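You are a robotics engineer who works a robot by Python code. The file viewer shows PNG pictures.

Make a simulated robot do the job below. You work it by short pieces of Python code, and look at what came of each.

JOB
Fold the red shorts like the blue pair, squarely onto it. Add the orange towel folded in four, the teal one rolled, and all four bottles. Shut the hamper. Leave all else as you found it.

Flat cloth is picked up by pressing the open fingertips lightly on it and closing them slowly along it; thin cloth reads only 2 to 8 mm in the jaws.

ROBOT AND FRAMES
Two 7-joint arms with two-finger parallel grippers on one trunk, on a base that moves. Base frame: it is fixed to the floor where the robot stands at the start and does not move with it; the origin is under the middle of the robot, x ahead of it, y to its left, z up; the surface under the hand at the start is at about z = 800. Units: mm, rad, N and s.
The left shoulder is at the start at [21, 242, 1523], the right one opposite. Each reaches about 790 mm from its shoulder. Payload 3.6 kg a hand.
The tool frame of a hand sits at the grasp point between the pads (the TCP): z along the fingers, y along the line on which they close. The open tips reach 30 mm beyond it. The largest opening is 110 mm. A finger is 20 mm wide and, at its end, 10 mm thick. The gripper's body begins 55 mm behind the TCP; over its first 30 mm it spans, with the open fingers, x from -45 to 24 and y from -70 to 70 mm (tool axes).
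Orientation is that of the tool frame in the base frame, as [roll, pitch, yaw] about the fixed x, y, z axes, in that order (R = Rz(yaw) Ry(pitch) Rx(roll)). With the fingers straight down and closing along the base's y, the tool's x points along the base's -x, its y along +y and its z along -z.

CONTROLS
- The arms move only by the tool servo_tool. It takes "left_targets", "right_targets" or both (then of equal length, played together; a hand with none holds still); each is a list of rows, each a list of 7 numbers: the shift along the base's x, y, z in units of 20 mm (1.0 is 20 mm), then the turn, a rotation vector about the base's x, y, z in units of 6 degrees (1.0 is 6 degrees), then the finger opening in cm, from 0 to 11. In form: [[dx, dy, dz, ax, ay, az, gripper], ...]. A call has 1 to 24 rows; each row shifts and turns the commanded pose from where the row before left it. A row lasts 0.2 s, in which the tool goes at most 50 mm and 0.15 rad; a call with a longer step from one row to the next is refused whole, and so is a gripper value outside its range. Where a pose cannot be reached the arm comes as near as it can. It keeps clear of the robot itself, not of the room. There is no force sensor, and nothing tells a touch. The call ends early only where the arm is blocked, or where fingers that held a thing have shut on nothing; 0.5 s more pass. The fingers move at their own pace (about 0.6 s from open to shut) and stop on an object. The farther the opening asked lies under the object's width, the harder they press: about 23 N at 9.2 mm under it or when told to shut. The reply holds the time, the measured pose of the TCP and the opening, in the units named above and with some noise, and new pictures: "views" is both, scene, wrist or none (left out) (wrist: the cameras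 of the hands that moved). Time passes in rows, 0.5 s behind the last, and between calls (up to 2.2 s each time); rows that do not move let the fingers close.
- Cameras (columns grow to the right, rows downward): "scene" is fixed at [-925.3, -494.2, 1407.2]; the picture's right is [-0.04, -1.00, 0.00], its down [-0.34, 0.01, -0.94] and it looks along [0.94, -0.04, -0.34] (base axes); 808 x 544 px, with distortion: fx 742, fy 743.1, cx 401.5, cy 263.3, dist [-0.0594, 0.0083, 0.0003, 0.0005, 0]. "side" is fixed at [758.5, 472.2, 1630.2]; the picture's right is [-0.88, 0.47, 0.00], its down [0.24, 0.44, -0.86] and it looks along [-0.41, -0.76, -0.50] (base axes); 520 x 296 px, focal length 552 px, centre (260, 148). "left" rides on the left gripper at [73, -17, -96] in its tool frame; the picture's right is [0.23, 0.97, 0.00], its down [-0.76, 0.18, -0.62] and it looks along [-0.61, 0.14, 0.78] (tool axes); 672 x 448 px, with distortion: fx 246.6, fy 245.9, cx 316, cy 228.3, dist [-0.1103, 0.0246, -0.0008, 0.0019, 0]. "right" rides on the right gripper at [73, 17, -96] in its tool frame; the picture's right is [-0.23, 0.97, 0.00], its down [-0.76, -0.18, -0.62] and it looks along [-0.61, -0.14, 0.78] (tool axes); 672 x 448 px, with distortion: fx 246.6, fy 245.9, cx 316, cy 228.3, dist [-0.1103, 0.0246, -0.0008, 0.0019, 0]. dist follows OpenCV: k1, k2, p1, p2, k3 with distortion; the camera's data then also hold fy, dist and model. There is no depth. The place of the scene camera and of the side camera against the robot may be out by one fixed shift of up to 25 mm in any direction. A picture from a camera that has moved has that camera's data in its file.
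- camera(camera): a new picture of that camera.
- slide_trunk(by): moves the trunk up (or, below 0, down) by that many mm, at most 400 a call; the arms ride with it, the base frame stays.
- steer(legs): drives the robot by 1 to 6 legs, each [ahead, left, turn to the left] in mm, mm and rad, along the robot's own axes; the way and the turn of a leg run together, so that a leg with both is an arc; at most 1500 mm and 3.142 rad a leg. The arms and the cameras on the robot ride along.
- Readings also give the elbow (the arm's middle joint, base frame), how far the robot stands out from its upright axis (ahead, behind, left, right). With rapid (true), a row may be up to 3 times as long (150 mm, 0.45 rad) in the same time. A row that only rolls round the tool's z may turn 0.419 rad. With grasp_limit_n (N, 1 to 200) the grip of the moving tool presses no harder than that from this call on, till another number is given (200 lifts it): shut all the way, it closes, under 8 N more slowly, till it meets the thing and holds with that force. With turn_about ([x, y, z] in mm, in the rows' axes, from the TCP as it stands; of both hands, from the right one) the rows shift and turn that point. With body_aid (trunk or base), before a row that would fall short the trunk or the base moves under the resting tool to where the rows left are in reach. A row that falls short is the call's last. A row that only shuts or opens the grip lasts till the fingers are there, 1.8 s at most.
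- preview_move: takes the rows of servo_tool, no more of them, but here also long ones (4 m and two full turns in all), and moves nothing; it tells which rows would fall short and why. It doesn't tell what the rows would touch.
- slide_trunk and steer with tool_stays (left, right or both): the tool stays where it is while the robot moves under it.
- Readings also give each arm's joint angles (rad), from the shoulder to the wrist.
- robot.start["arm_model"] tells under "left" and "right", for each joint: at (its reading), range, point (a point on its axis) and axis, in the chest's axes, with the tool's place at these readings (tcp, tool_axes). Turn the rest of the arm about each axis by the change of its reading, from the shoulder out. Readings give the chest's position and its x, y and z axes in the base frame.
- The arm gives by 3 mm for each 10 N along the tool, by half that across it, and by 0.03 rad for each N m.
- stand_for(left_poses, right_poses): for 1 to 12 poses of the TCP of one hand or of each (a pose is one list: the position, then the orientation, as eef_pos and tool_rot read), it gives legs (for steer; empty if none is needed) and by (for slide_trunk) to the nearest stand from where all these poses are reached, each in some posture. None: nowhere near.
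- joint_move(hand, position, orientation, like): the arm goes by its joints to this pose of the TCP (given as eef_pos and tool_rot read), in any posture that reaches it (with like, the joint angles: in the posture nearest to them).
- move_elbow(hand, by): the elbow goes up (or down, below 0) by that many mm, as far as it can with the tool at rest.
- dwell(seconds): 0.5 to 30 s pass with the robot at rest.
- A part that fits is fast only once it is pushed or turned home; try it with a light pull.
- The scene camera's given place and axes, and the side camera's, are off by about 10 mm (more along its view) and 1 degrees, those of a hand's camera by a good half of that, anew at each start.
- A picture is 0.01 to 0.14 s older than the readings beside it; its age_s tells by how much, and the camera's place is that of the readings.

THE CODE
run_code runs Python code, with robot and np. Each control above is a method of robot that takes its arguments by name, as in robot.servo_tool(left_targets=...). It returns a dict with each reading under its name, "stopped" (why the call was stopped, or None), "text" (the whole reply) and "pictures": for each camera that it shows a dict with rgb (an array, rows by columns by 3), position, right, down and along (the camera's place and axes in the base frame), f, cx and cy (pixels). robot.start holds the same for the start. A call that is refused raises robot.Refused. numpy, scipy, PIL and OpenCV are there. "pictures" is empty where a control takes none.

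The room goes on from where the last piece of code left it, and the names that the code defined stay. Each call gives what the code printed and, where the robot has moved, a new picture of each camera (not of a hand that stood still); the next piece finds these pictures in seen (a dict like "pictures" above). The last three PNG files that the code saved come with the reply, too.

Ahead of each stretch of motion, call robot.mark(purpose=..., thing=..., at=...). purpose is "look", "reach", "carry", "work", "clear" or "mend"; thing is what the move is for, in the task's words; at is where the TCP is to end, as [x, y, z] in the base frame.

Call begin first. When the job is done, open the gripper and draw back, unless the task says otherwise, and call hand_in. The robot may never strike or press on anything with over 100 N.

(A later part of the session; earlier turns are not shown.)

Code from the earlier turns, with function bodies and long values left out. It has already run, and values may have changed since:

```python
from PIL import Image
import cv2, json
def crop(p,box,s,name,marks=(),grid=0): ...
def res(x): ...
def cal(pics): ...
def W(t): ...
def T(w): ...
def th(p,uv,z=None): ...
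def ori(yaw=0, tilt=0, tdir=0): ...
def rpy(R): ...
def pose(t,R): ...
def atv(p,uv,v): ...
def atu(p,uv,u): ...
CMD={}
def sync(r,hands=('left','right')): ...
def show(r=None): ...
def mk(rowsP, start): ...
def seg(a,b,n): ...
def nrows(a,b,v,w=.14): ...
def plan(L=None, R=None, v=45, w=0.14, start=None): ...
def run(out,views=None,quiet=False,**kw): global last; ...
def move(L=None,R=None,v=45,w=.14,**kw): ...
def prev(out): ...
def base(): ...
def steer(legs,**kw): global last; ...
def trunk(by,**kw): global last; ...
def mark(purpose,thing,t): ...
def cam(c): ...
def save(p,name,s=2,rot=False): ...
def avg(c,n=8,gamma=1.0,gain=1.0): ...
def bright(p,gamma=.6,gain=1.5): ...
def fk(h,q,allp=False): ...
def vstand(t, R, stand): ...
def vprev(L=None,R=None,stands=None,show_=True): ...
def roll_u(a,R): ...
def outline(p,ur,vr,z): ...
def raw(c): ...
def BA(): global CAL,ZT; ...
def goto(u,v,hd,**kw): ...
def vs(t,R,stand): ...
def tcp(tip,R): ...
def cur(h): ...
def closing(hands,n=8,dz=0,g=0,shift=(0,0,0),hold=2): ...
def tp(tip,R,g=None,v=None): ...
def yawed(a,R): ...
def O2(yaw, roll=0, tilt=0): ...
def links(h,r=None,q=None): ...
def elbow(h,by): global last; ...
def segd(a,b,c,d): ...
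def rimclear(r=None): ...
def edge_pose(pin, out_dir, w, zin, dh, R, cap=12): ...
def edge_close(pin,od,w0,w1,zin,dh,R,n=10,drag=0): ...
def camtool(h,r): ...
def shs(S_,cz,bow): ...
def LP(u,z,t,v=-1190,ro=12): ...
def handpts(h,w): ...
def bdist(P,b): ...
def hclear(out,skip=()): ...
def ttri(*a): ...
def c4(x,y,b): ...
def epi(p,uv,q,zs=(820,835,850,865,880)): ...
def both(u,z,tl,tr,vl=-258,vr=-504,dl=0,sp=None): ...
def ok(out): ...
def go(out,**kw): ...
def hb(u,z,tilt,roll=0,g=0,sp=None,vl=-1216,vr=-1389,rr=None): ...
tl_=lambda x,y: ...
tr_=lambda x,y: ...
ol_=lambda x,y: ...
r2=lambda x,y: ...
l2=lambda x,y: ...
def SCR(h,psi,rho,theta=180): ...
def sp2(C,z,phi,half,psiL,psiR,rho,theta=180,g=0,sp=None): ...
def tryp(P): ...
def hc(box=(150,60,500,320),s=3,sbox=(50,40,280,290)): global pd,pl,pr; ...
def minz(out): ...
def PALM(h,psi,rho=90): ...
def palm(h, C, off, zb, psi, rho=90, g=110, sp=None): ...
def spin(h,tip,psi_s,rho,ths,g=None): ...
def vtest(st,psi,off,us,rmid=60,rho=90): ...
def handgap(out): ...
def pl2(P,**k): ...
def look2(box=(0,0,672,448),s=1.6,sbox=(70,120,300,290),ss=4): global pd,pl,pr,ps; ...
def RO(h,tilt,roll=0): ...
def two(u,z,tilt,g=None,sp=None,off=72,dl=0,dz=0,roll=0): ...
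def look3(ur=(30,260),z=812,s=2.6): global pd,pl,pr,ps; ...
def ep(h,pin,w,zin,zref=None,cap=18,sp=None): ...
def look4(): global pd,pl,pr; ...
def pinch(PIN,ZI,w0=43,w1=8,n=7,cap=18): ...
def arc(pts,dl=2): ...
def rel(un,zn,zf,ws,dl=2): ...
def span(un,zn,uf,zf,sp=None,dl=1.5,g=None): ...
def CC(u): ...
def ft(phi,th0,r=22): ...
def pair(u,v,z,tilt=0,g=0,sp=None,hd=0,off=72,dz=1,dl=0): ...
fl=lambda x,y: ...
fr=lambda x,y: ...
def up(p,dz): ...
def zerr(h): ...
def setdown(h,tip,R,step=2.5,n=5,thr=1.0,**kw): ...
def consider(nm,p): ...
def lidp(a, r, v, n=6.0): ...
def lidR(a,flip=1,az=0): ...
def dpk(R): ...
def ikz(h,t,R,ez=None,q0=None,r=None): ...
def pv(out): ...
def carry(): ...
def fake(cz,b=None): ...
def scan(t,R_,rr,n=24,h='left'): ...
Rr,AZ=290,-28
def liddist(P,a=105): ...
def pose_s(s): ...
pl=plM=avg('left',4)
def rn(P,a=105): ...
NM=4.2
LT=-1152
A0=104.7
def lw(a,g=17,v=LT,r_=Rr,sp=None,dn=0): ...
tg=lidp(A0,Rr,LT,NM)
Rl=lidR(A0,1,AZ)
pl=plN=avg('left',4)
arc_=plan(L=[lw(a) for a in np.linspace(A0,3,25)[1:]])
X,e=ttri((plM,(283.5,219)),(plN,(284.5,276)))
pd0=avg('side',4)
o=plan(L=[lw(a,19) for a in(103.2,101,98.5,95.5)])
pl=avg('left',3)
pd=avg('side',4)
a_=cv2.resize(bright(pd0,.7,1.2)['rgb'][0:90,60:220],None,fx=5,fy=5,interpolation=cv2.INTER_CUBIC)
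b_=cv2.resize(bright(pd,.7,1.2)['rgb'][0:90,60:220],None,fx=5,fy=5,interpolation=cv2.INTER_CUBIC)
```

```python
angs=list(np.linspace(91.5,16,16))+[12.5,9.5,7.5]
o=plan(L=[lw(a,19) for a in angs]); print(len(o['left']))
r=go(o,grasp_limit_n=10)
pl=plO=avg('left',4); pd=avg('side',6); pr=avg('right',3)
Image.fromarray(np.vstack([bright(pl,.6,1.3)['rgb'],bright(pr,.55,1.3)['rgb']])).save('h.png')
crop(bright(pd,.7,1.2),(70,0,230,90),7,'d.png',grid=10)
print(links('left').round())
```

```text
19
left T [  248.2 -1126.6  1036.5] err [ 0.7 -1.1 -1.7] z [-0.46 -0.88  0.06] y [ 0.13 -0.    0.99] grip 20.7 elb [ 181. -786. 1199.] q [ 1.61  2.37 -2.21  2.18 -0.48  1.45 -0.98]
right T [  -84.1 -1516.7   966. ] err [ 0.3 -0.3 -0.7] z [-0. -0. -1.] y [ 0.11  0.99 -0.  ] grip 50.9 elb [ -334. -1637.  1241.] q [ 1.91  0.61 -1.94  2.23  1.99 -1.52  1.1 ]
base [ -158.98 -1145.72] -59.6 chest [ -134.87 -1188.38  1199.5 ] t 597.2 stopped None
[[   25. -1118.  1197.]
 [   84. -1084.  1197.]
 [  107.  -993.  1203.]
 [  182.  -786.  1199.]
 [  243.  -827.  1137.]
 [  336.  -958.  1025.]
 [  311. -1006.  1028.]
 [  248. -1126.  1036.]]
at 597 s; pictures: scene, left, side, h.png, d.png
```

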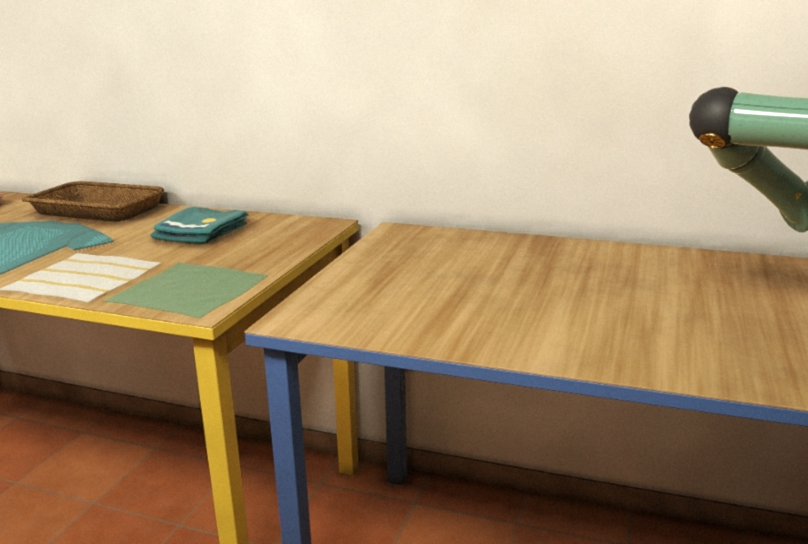

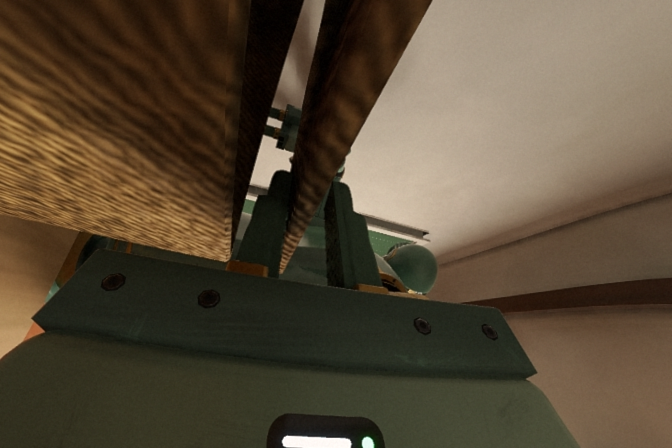

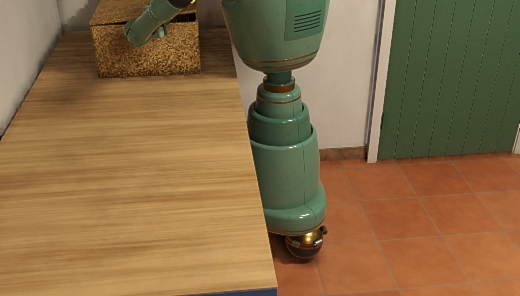

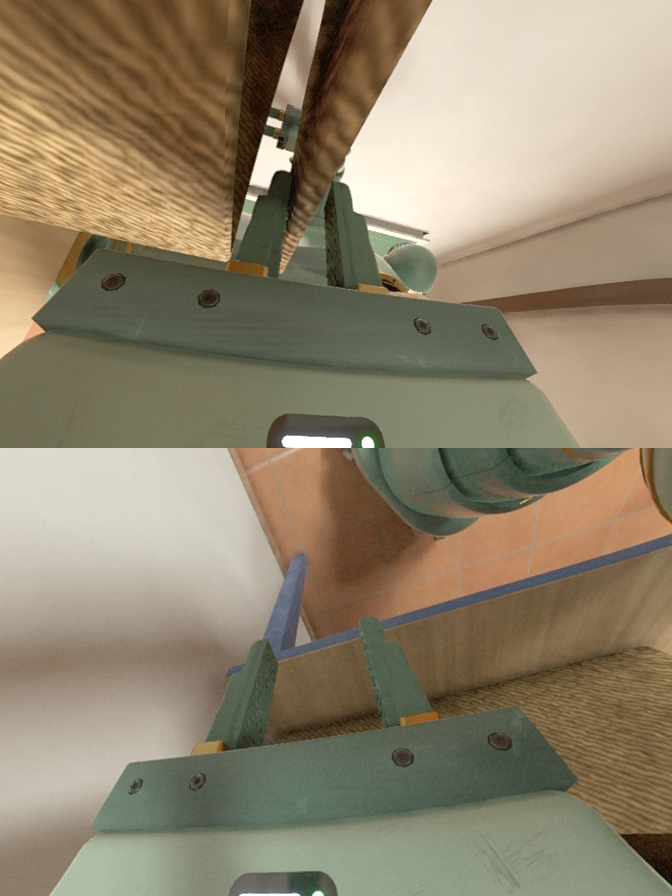

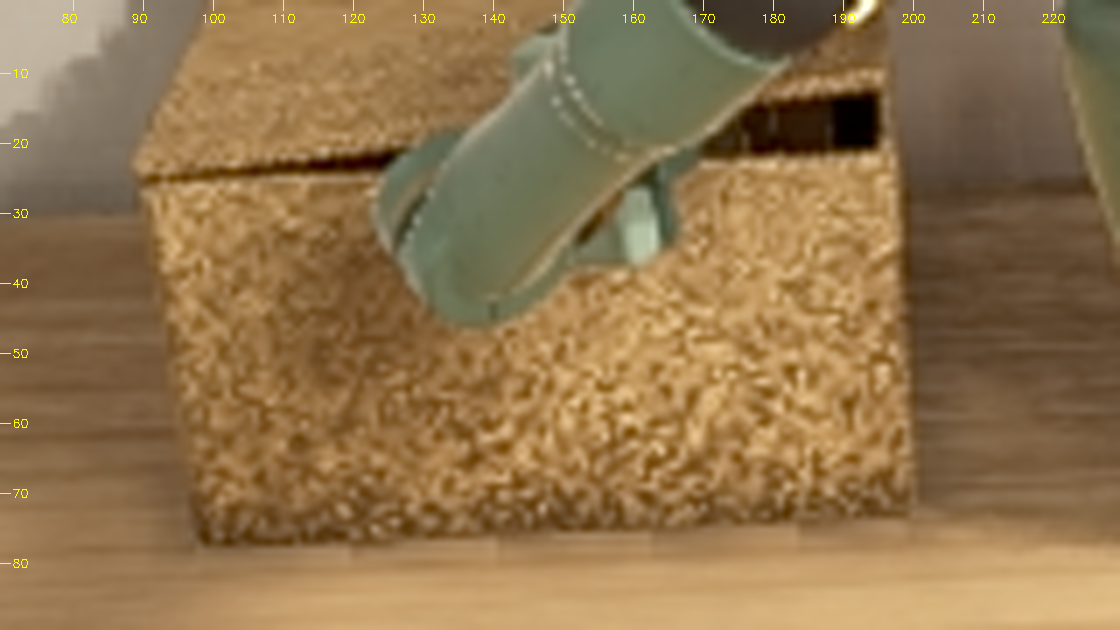

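```python
crop(bright(plO,.5,1.6),(190,0,450,290),4,'h.png',grid=20)
for v in(-1122,-1128): print(v,'rim',atv(plO,[(226,20),(224,100),(226,200),(231,258)],v).round(1).tolist(),'\n  lid',atv(plO,[(432,0),(380,95),(335,175)],v).round(1).tolist())
print(T(plO['position']))
```

```text
-1122 rim [[324.0, -1122.0, 998.1], [306.9, -1122.0, 998.4], [258.8, -1122.0, 999.9], [171.3, -1122.0, 1004.4]] 
  lid [[338.6, -1122.0, 1027.1], [321.4, -1122.0, 1028.9], [292.5, -1122.0, 1031.6]]
-1128 rim [[320.6, -1128.0, 996.6], [301.3, -1128.0, 996.9], [246.8, -1128.0, 998.6], [147.8, -1128.0, 1003.7]] 
  lid [[337.2, -1128.0, 1029.3], [317.7, -1128.0, 1031.4], [285.0, -1128.0, 1034.4]]
[  349.3  -1076.54  1009.88]
at 597 s; pictures: h.png
```

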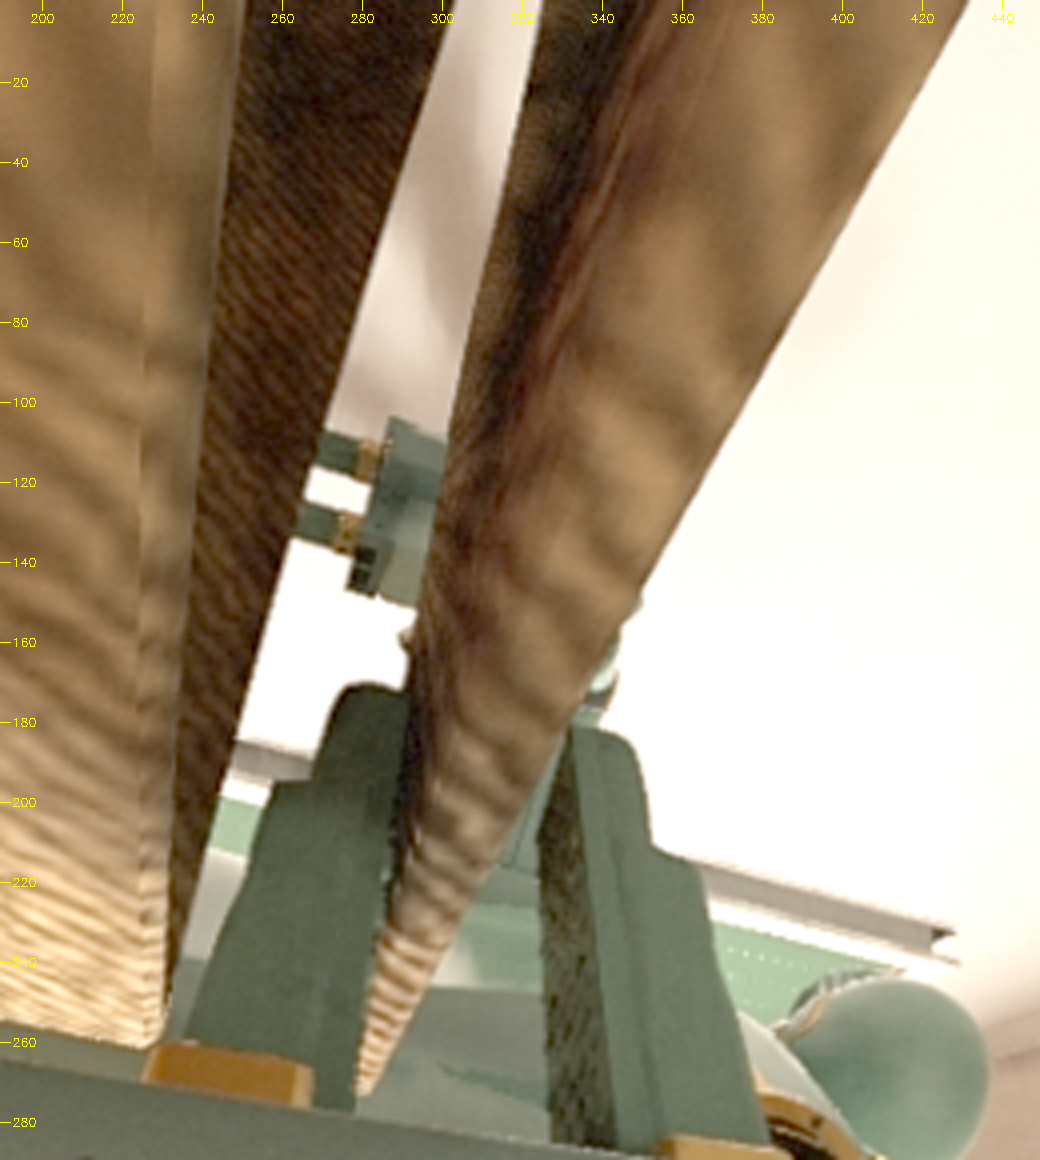

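```python
mark('work','hamper lid',tcp(lidp(4.4,Rr-8,-1137,NM),lidR(3,1,AZ)))
Re=lidR(3,1,AZ)
o=plan(L=[tp(lidp(6.2,Rr-3,-1146,NM),lidR(5.5,1,AZ),19),tp(lidp(5.2,Rr-6,-1140,NM),lidR(4,1,AZ),19),tp(lidp(4.55,Rr-8,-1137,NM),Re,19)])
r=go(o,grasp_limit_n=10,views='wrist'); pm=cal(r['pictures'])['left']; print(zerr('left'))
t_=lidp(4.55,Rr-8,-1137,NM)
mark('clear','hamper lid',tcp(t_-110*dpk(Re)+[0,0,45],Re))
o=plan(L=[tp(t_-22*dpk(Re),Re,19,5.5),tp(t_-45*dpk(Re)+[0,0,5],Re,40,14),tp(t_-110*dpk(Re)+[0,0,45],Re,70,30)])
r=go(o,grasp_limit_n=200)
pl=avg('left',4); pd=avg('side',6); pr=avg('right',3)
Image.fromarray(np.vstack([bright(pm,.6,1.3)['rgb'],bright(pl,.6,1.3)['rgb']])).save('h.png')
crop(bright(pd,.7,1.2),(70,0,230,90),7,'d.png',grid=10)
```

```text
left T [  253.7 -1111.7  1021.8] err [-0.1 -1.2 -2. ] z [-0.47 -0.88  0.03] y [ 0.06 -0.    1.  ] grip 20.7 elb [ 187. -788. 1206.] q [ 1.57  2.35 -2.22  2.12 -0.5   1.5  -1.12]
right T [  -84.  -1516.8   965.9] err [ 0.4 -0.4 -0.8] z [-0. -0. -1.] y [ 0.1   0.99 -0.  ] grip 50.9 elb [ -334. -1637.  1241.] q [ 1.91  0.61 -1.93  2.24  2.   -1.52  1.1 ]
base [ -158.98 -1145.72] -59.6 chest [ -134.63 -1188.72  1198.1 ] t 598.2 stopped None
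-2.0204456909407327
left T [  306.1 -1014.8  1065.3] err [ 0.7 -1.4 -0.8] z [-0.47 -0.88  0.02] y [0.05 0.   1.  ] grip 70.1 elb [ 176. -787. 1241.] q [ 1.44  2.41 -2.04  1.82 -0.67  2.04 -1.32]
right T [  -84.2 -1516.7   965.8] err [ 0.2 -0.3 -0.9] z [-0. -0. -1.] y [ 0.11  0.99 -0.  ] grip 50.9 elb [ -334. -1637.  1241.] q [ 1.91  0.61 -1.94  2.23  1.99 -1.52  1.1 ]
base [ -158.98 -1145.72] -59.6 chest [ -134.76 -1188.12  1199.5 ] t 600.6 stopped None
at 601 s; pictures: scene, left, side, h.png, d.png
```

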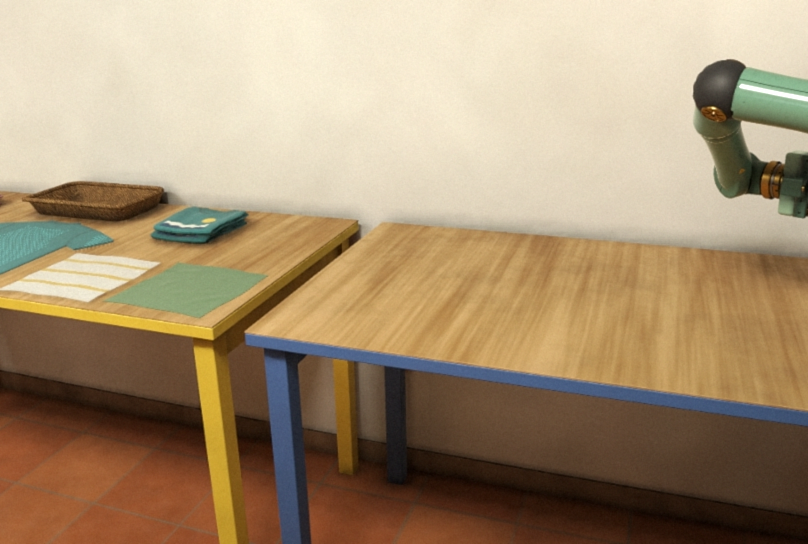

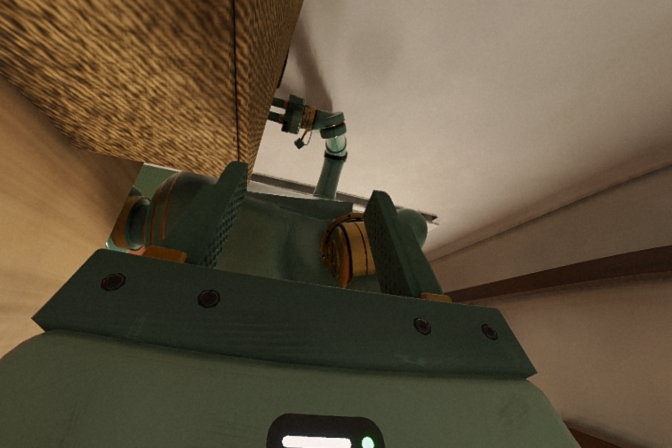

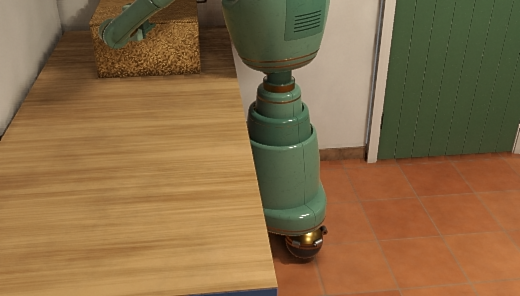

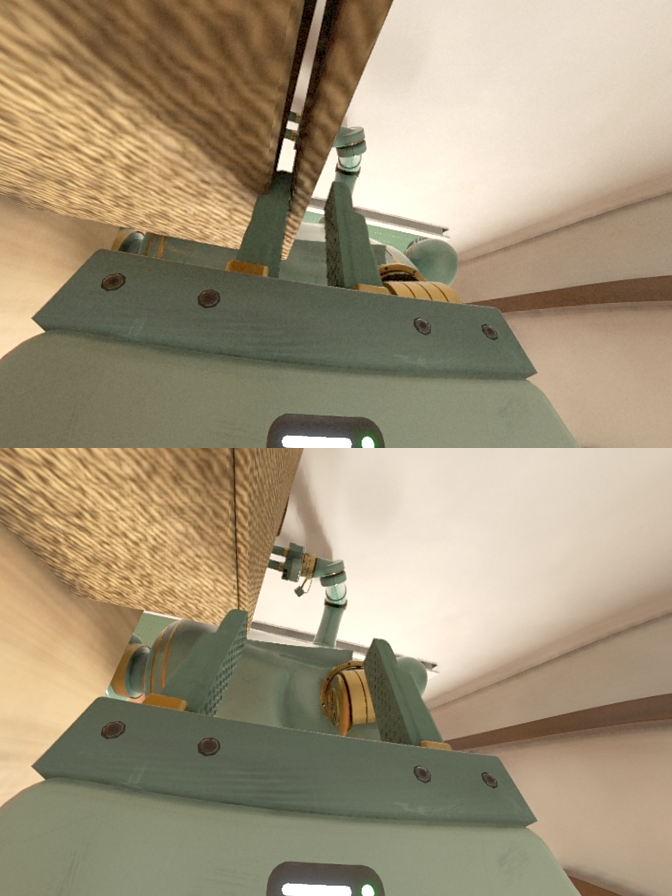

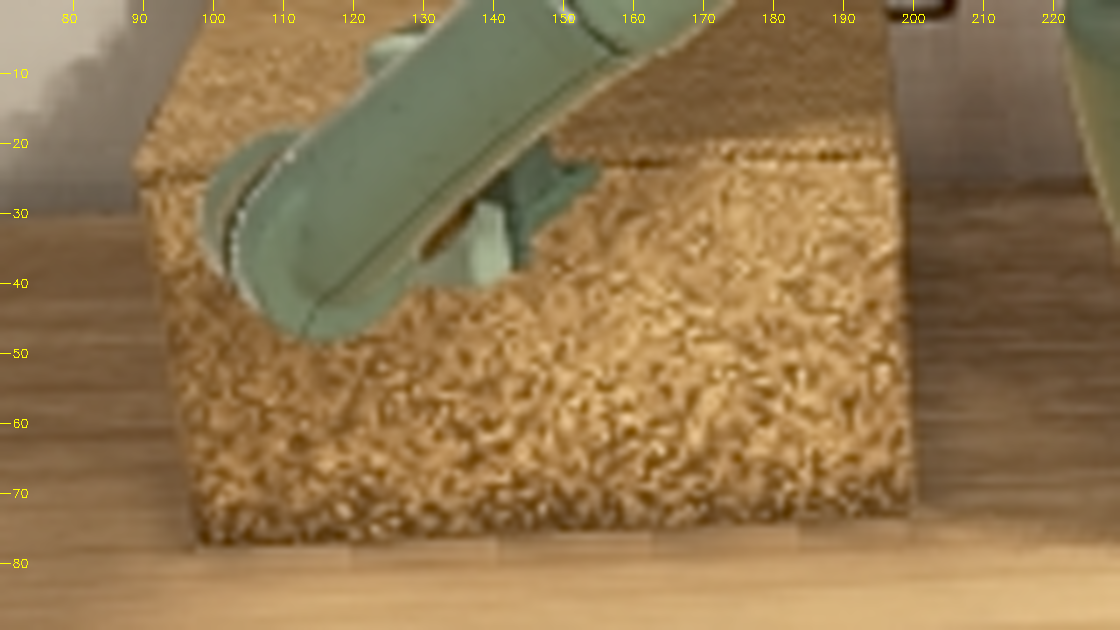

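```python
crop(bright(pl,.55,1.4),(190,0,320,180),5,'h.png',grid=20)
ps=avg('scene',4); s0=robot.start['pictures']['scene']['rgb']
a_=cv2.resize(s0[160:340,0:380],None,fx=2.5,fy=2.5,interpolation=cv2.INTER_CUBIC); b_=cv2.resize(ps['rgb'][160:340,0:380],None,fx=2.5,fy=2.5,interpolation=cv2.INTER_CUBIC)
Image.fromarray(np.vstack([a_,b_])).save('s.png')
d0=robot.start['pictures'].get('side')
if d0: Image.fromarray(np.vstack([cv2.resize(x,None,fx=2,fy=2,interpolation=cv2.INTER_CUBIC) for x in(d0['rgb'],pd['rgb'])])).save('d.png')
for h in('left','right'):
    p_,R_,g_=CMD[h]; print(h,'gap to hamper',round(float(bdist(T(p_+handpts(h,g_)@R_.T),((100,528),(-1690,-1124),(797,1010))))))
```

```text
left gap to hamper 80
right gap to hamper 138
at 601 s; pictures: h.png, s.png, d.png
```

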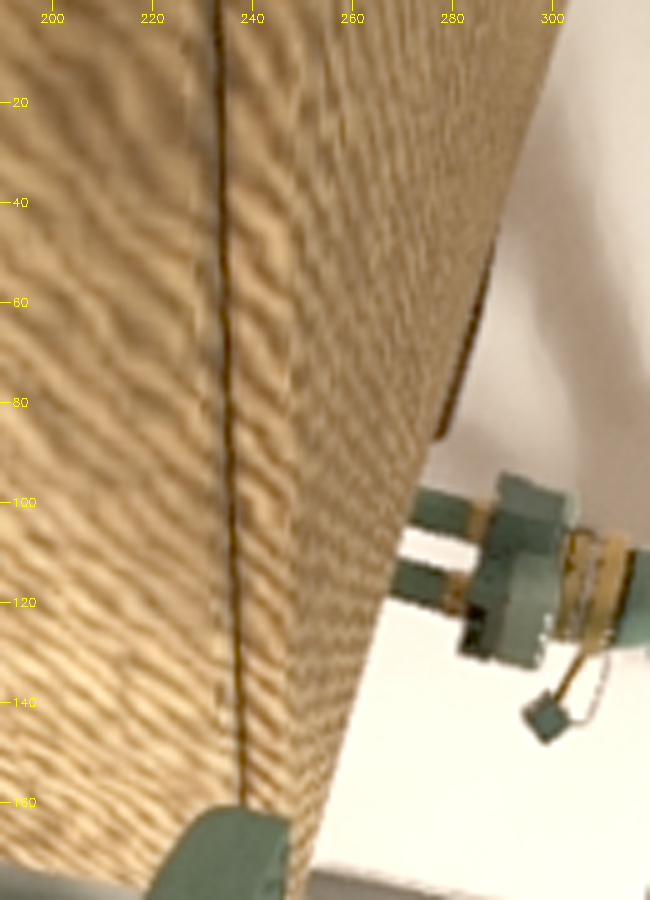

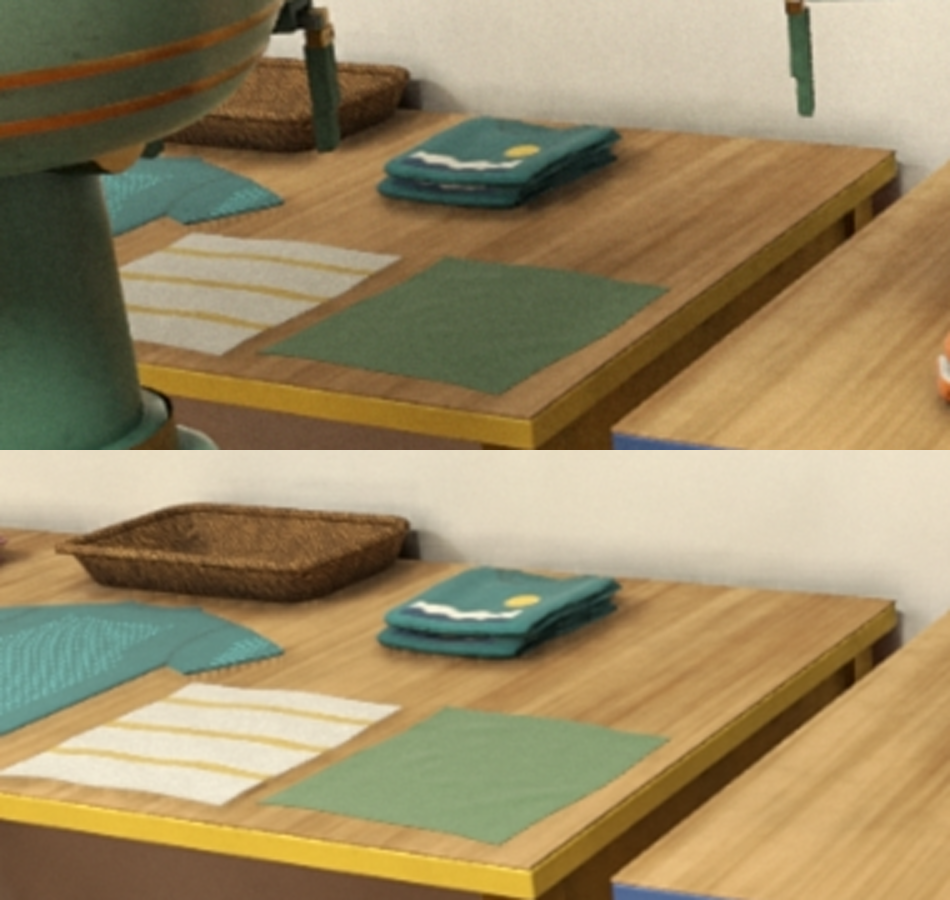

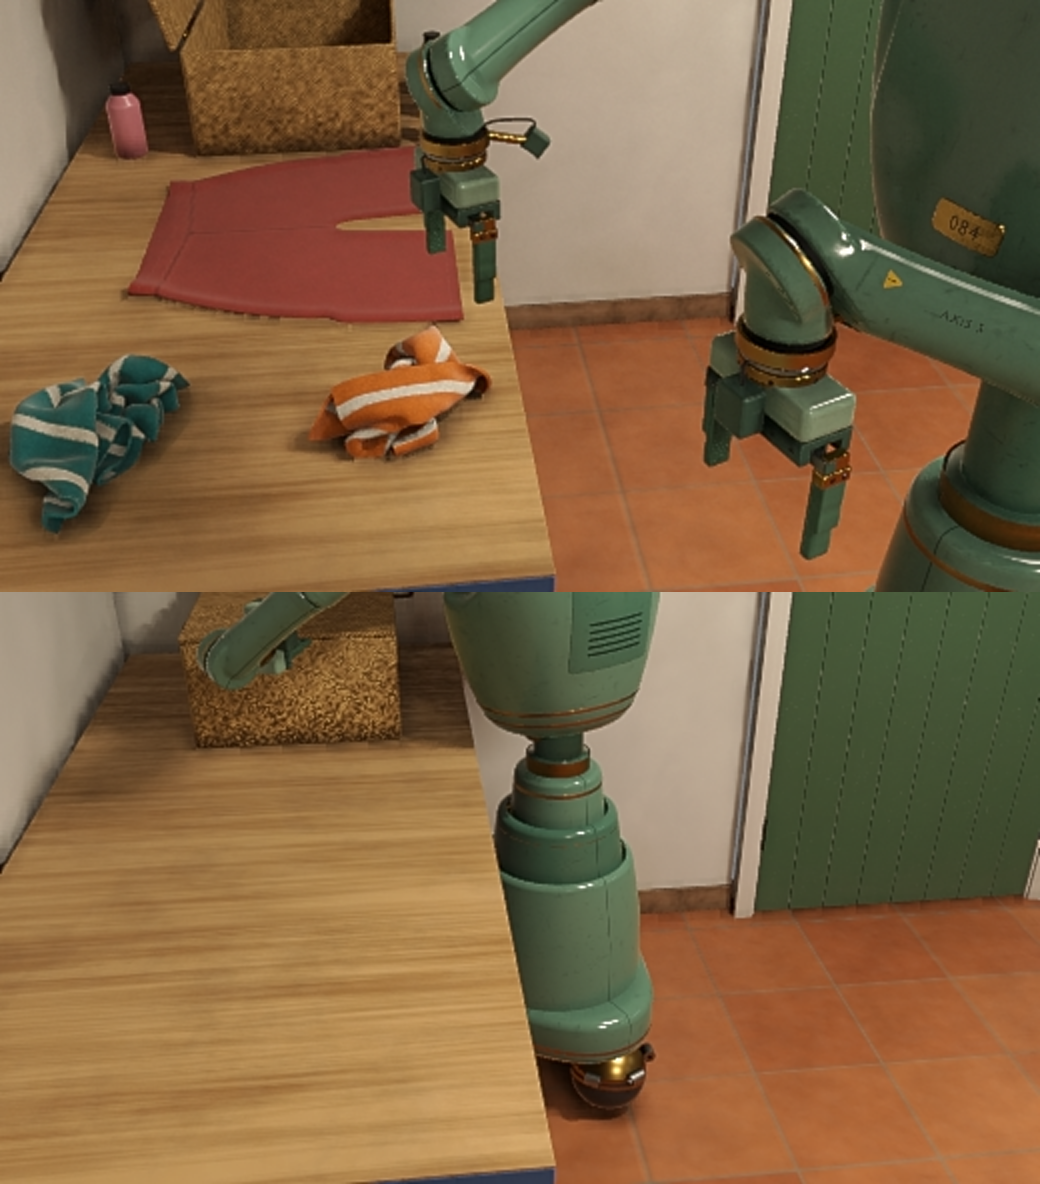

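```python
te=t_-185*dpk(Re)+[10,0,70]
mark('clear','hamper lid',tcp(te,Re))
o=plan(L=[tp(te,Re,85,35)]); print(pv(o))
r=go(o)
pd=avg('side',6); crop(bright(pd,.7,1.2),(70,0,230,90),6,'d.png')
```

```text
every row is in reach
left T [ 351.2 -947.5 1088.2] err [ 0.7 -0.4 -1.1] z [-0.47 -0.88  0.03] y [ 0.06 -0.    1.  ] grip 85.1 elb [ 189. -790. 1229.] q [ 1.49  2.36 -1.99  1.49 -0.97  2.51 -1.53]
right T [  -84.1 -1516.6   965.9] err [ 0.3 -0.2 -0.8] z [-0. -0. -1.] y [ 0.11  0.99 -0.  ] grip 50.9 elb [ -334. -1637.  1241.] q [ 1.91  0.61 -1.94  2.23  1.99 -1.52  1.1 ]
base [ -158.98 -1145.72] -59.6 chest [ -134.7  -1187.99  1199.5 ] t 601.6 stopped None
at 602 s; pictures: scene, left, side, d.png
```

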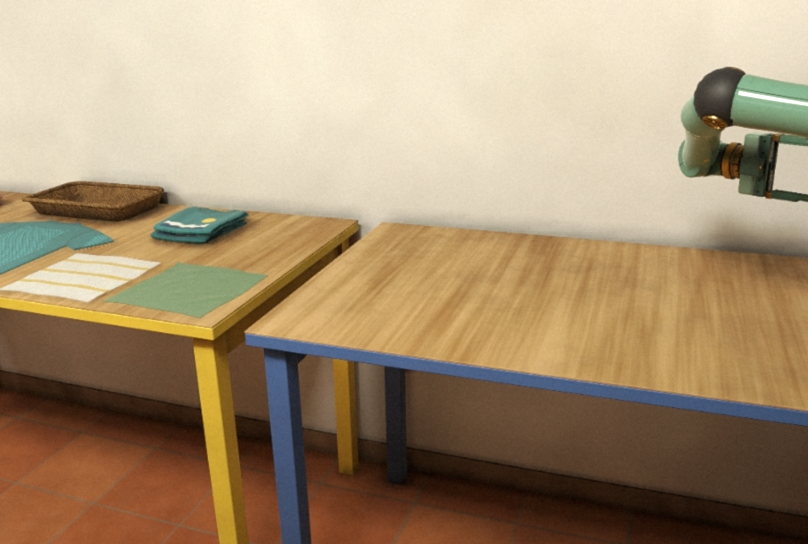

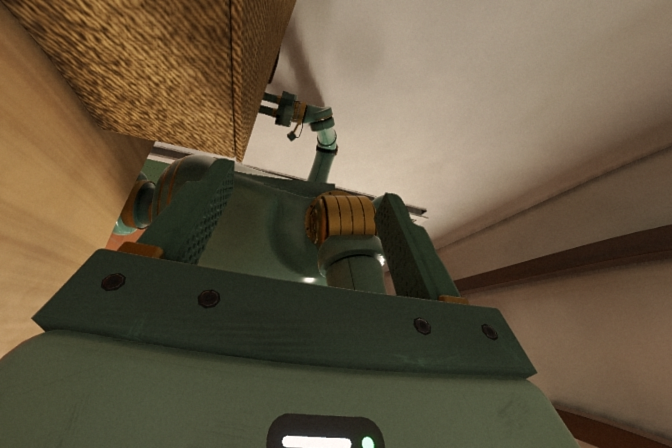

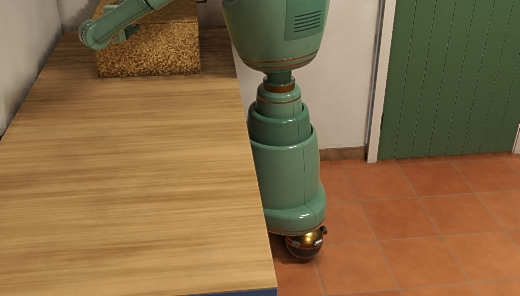

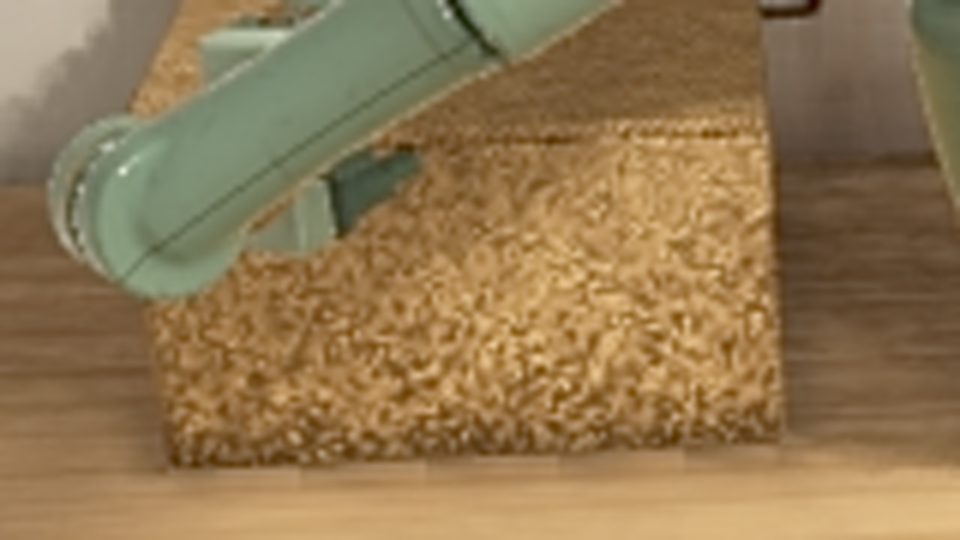

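Request:
hand_in()

```text
Handed in.
```

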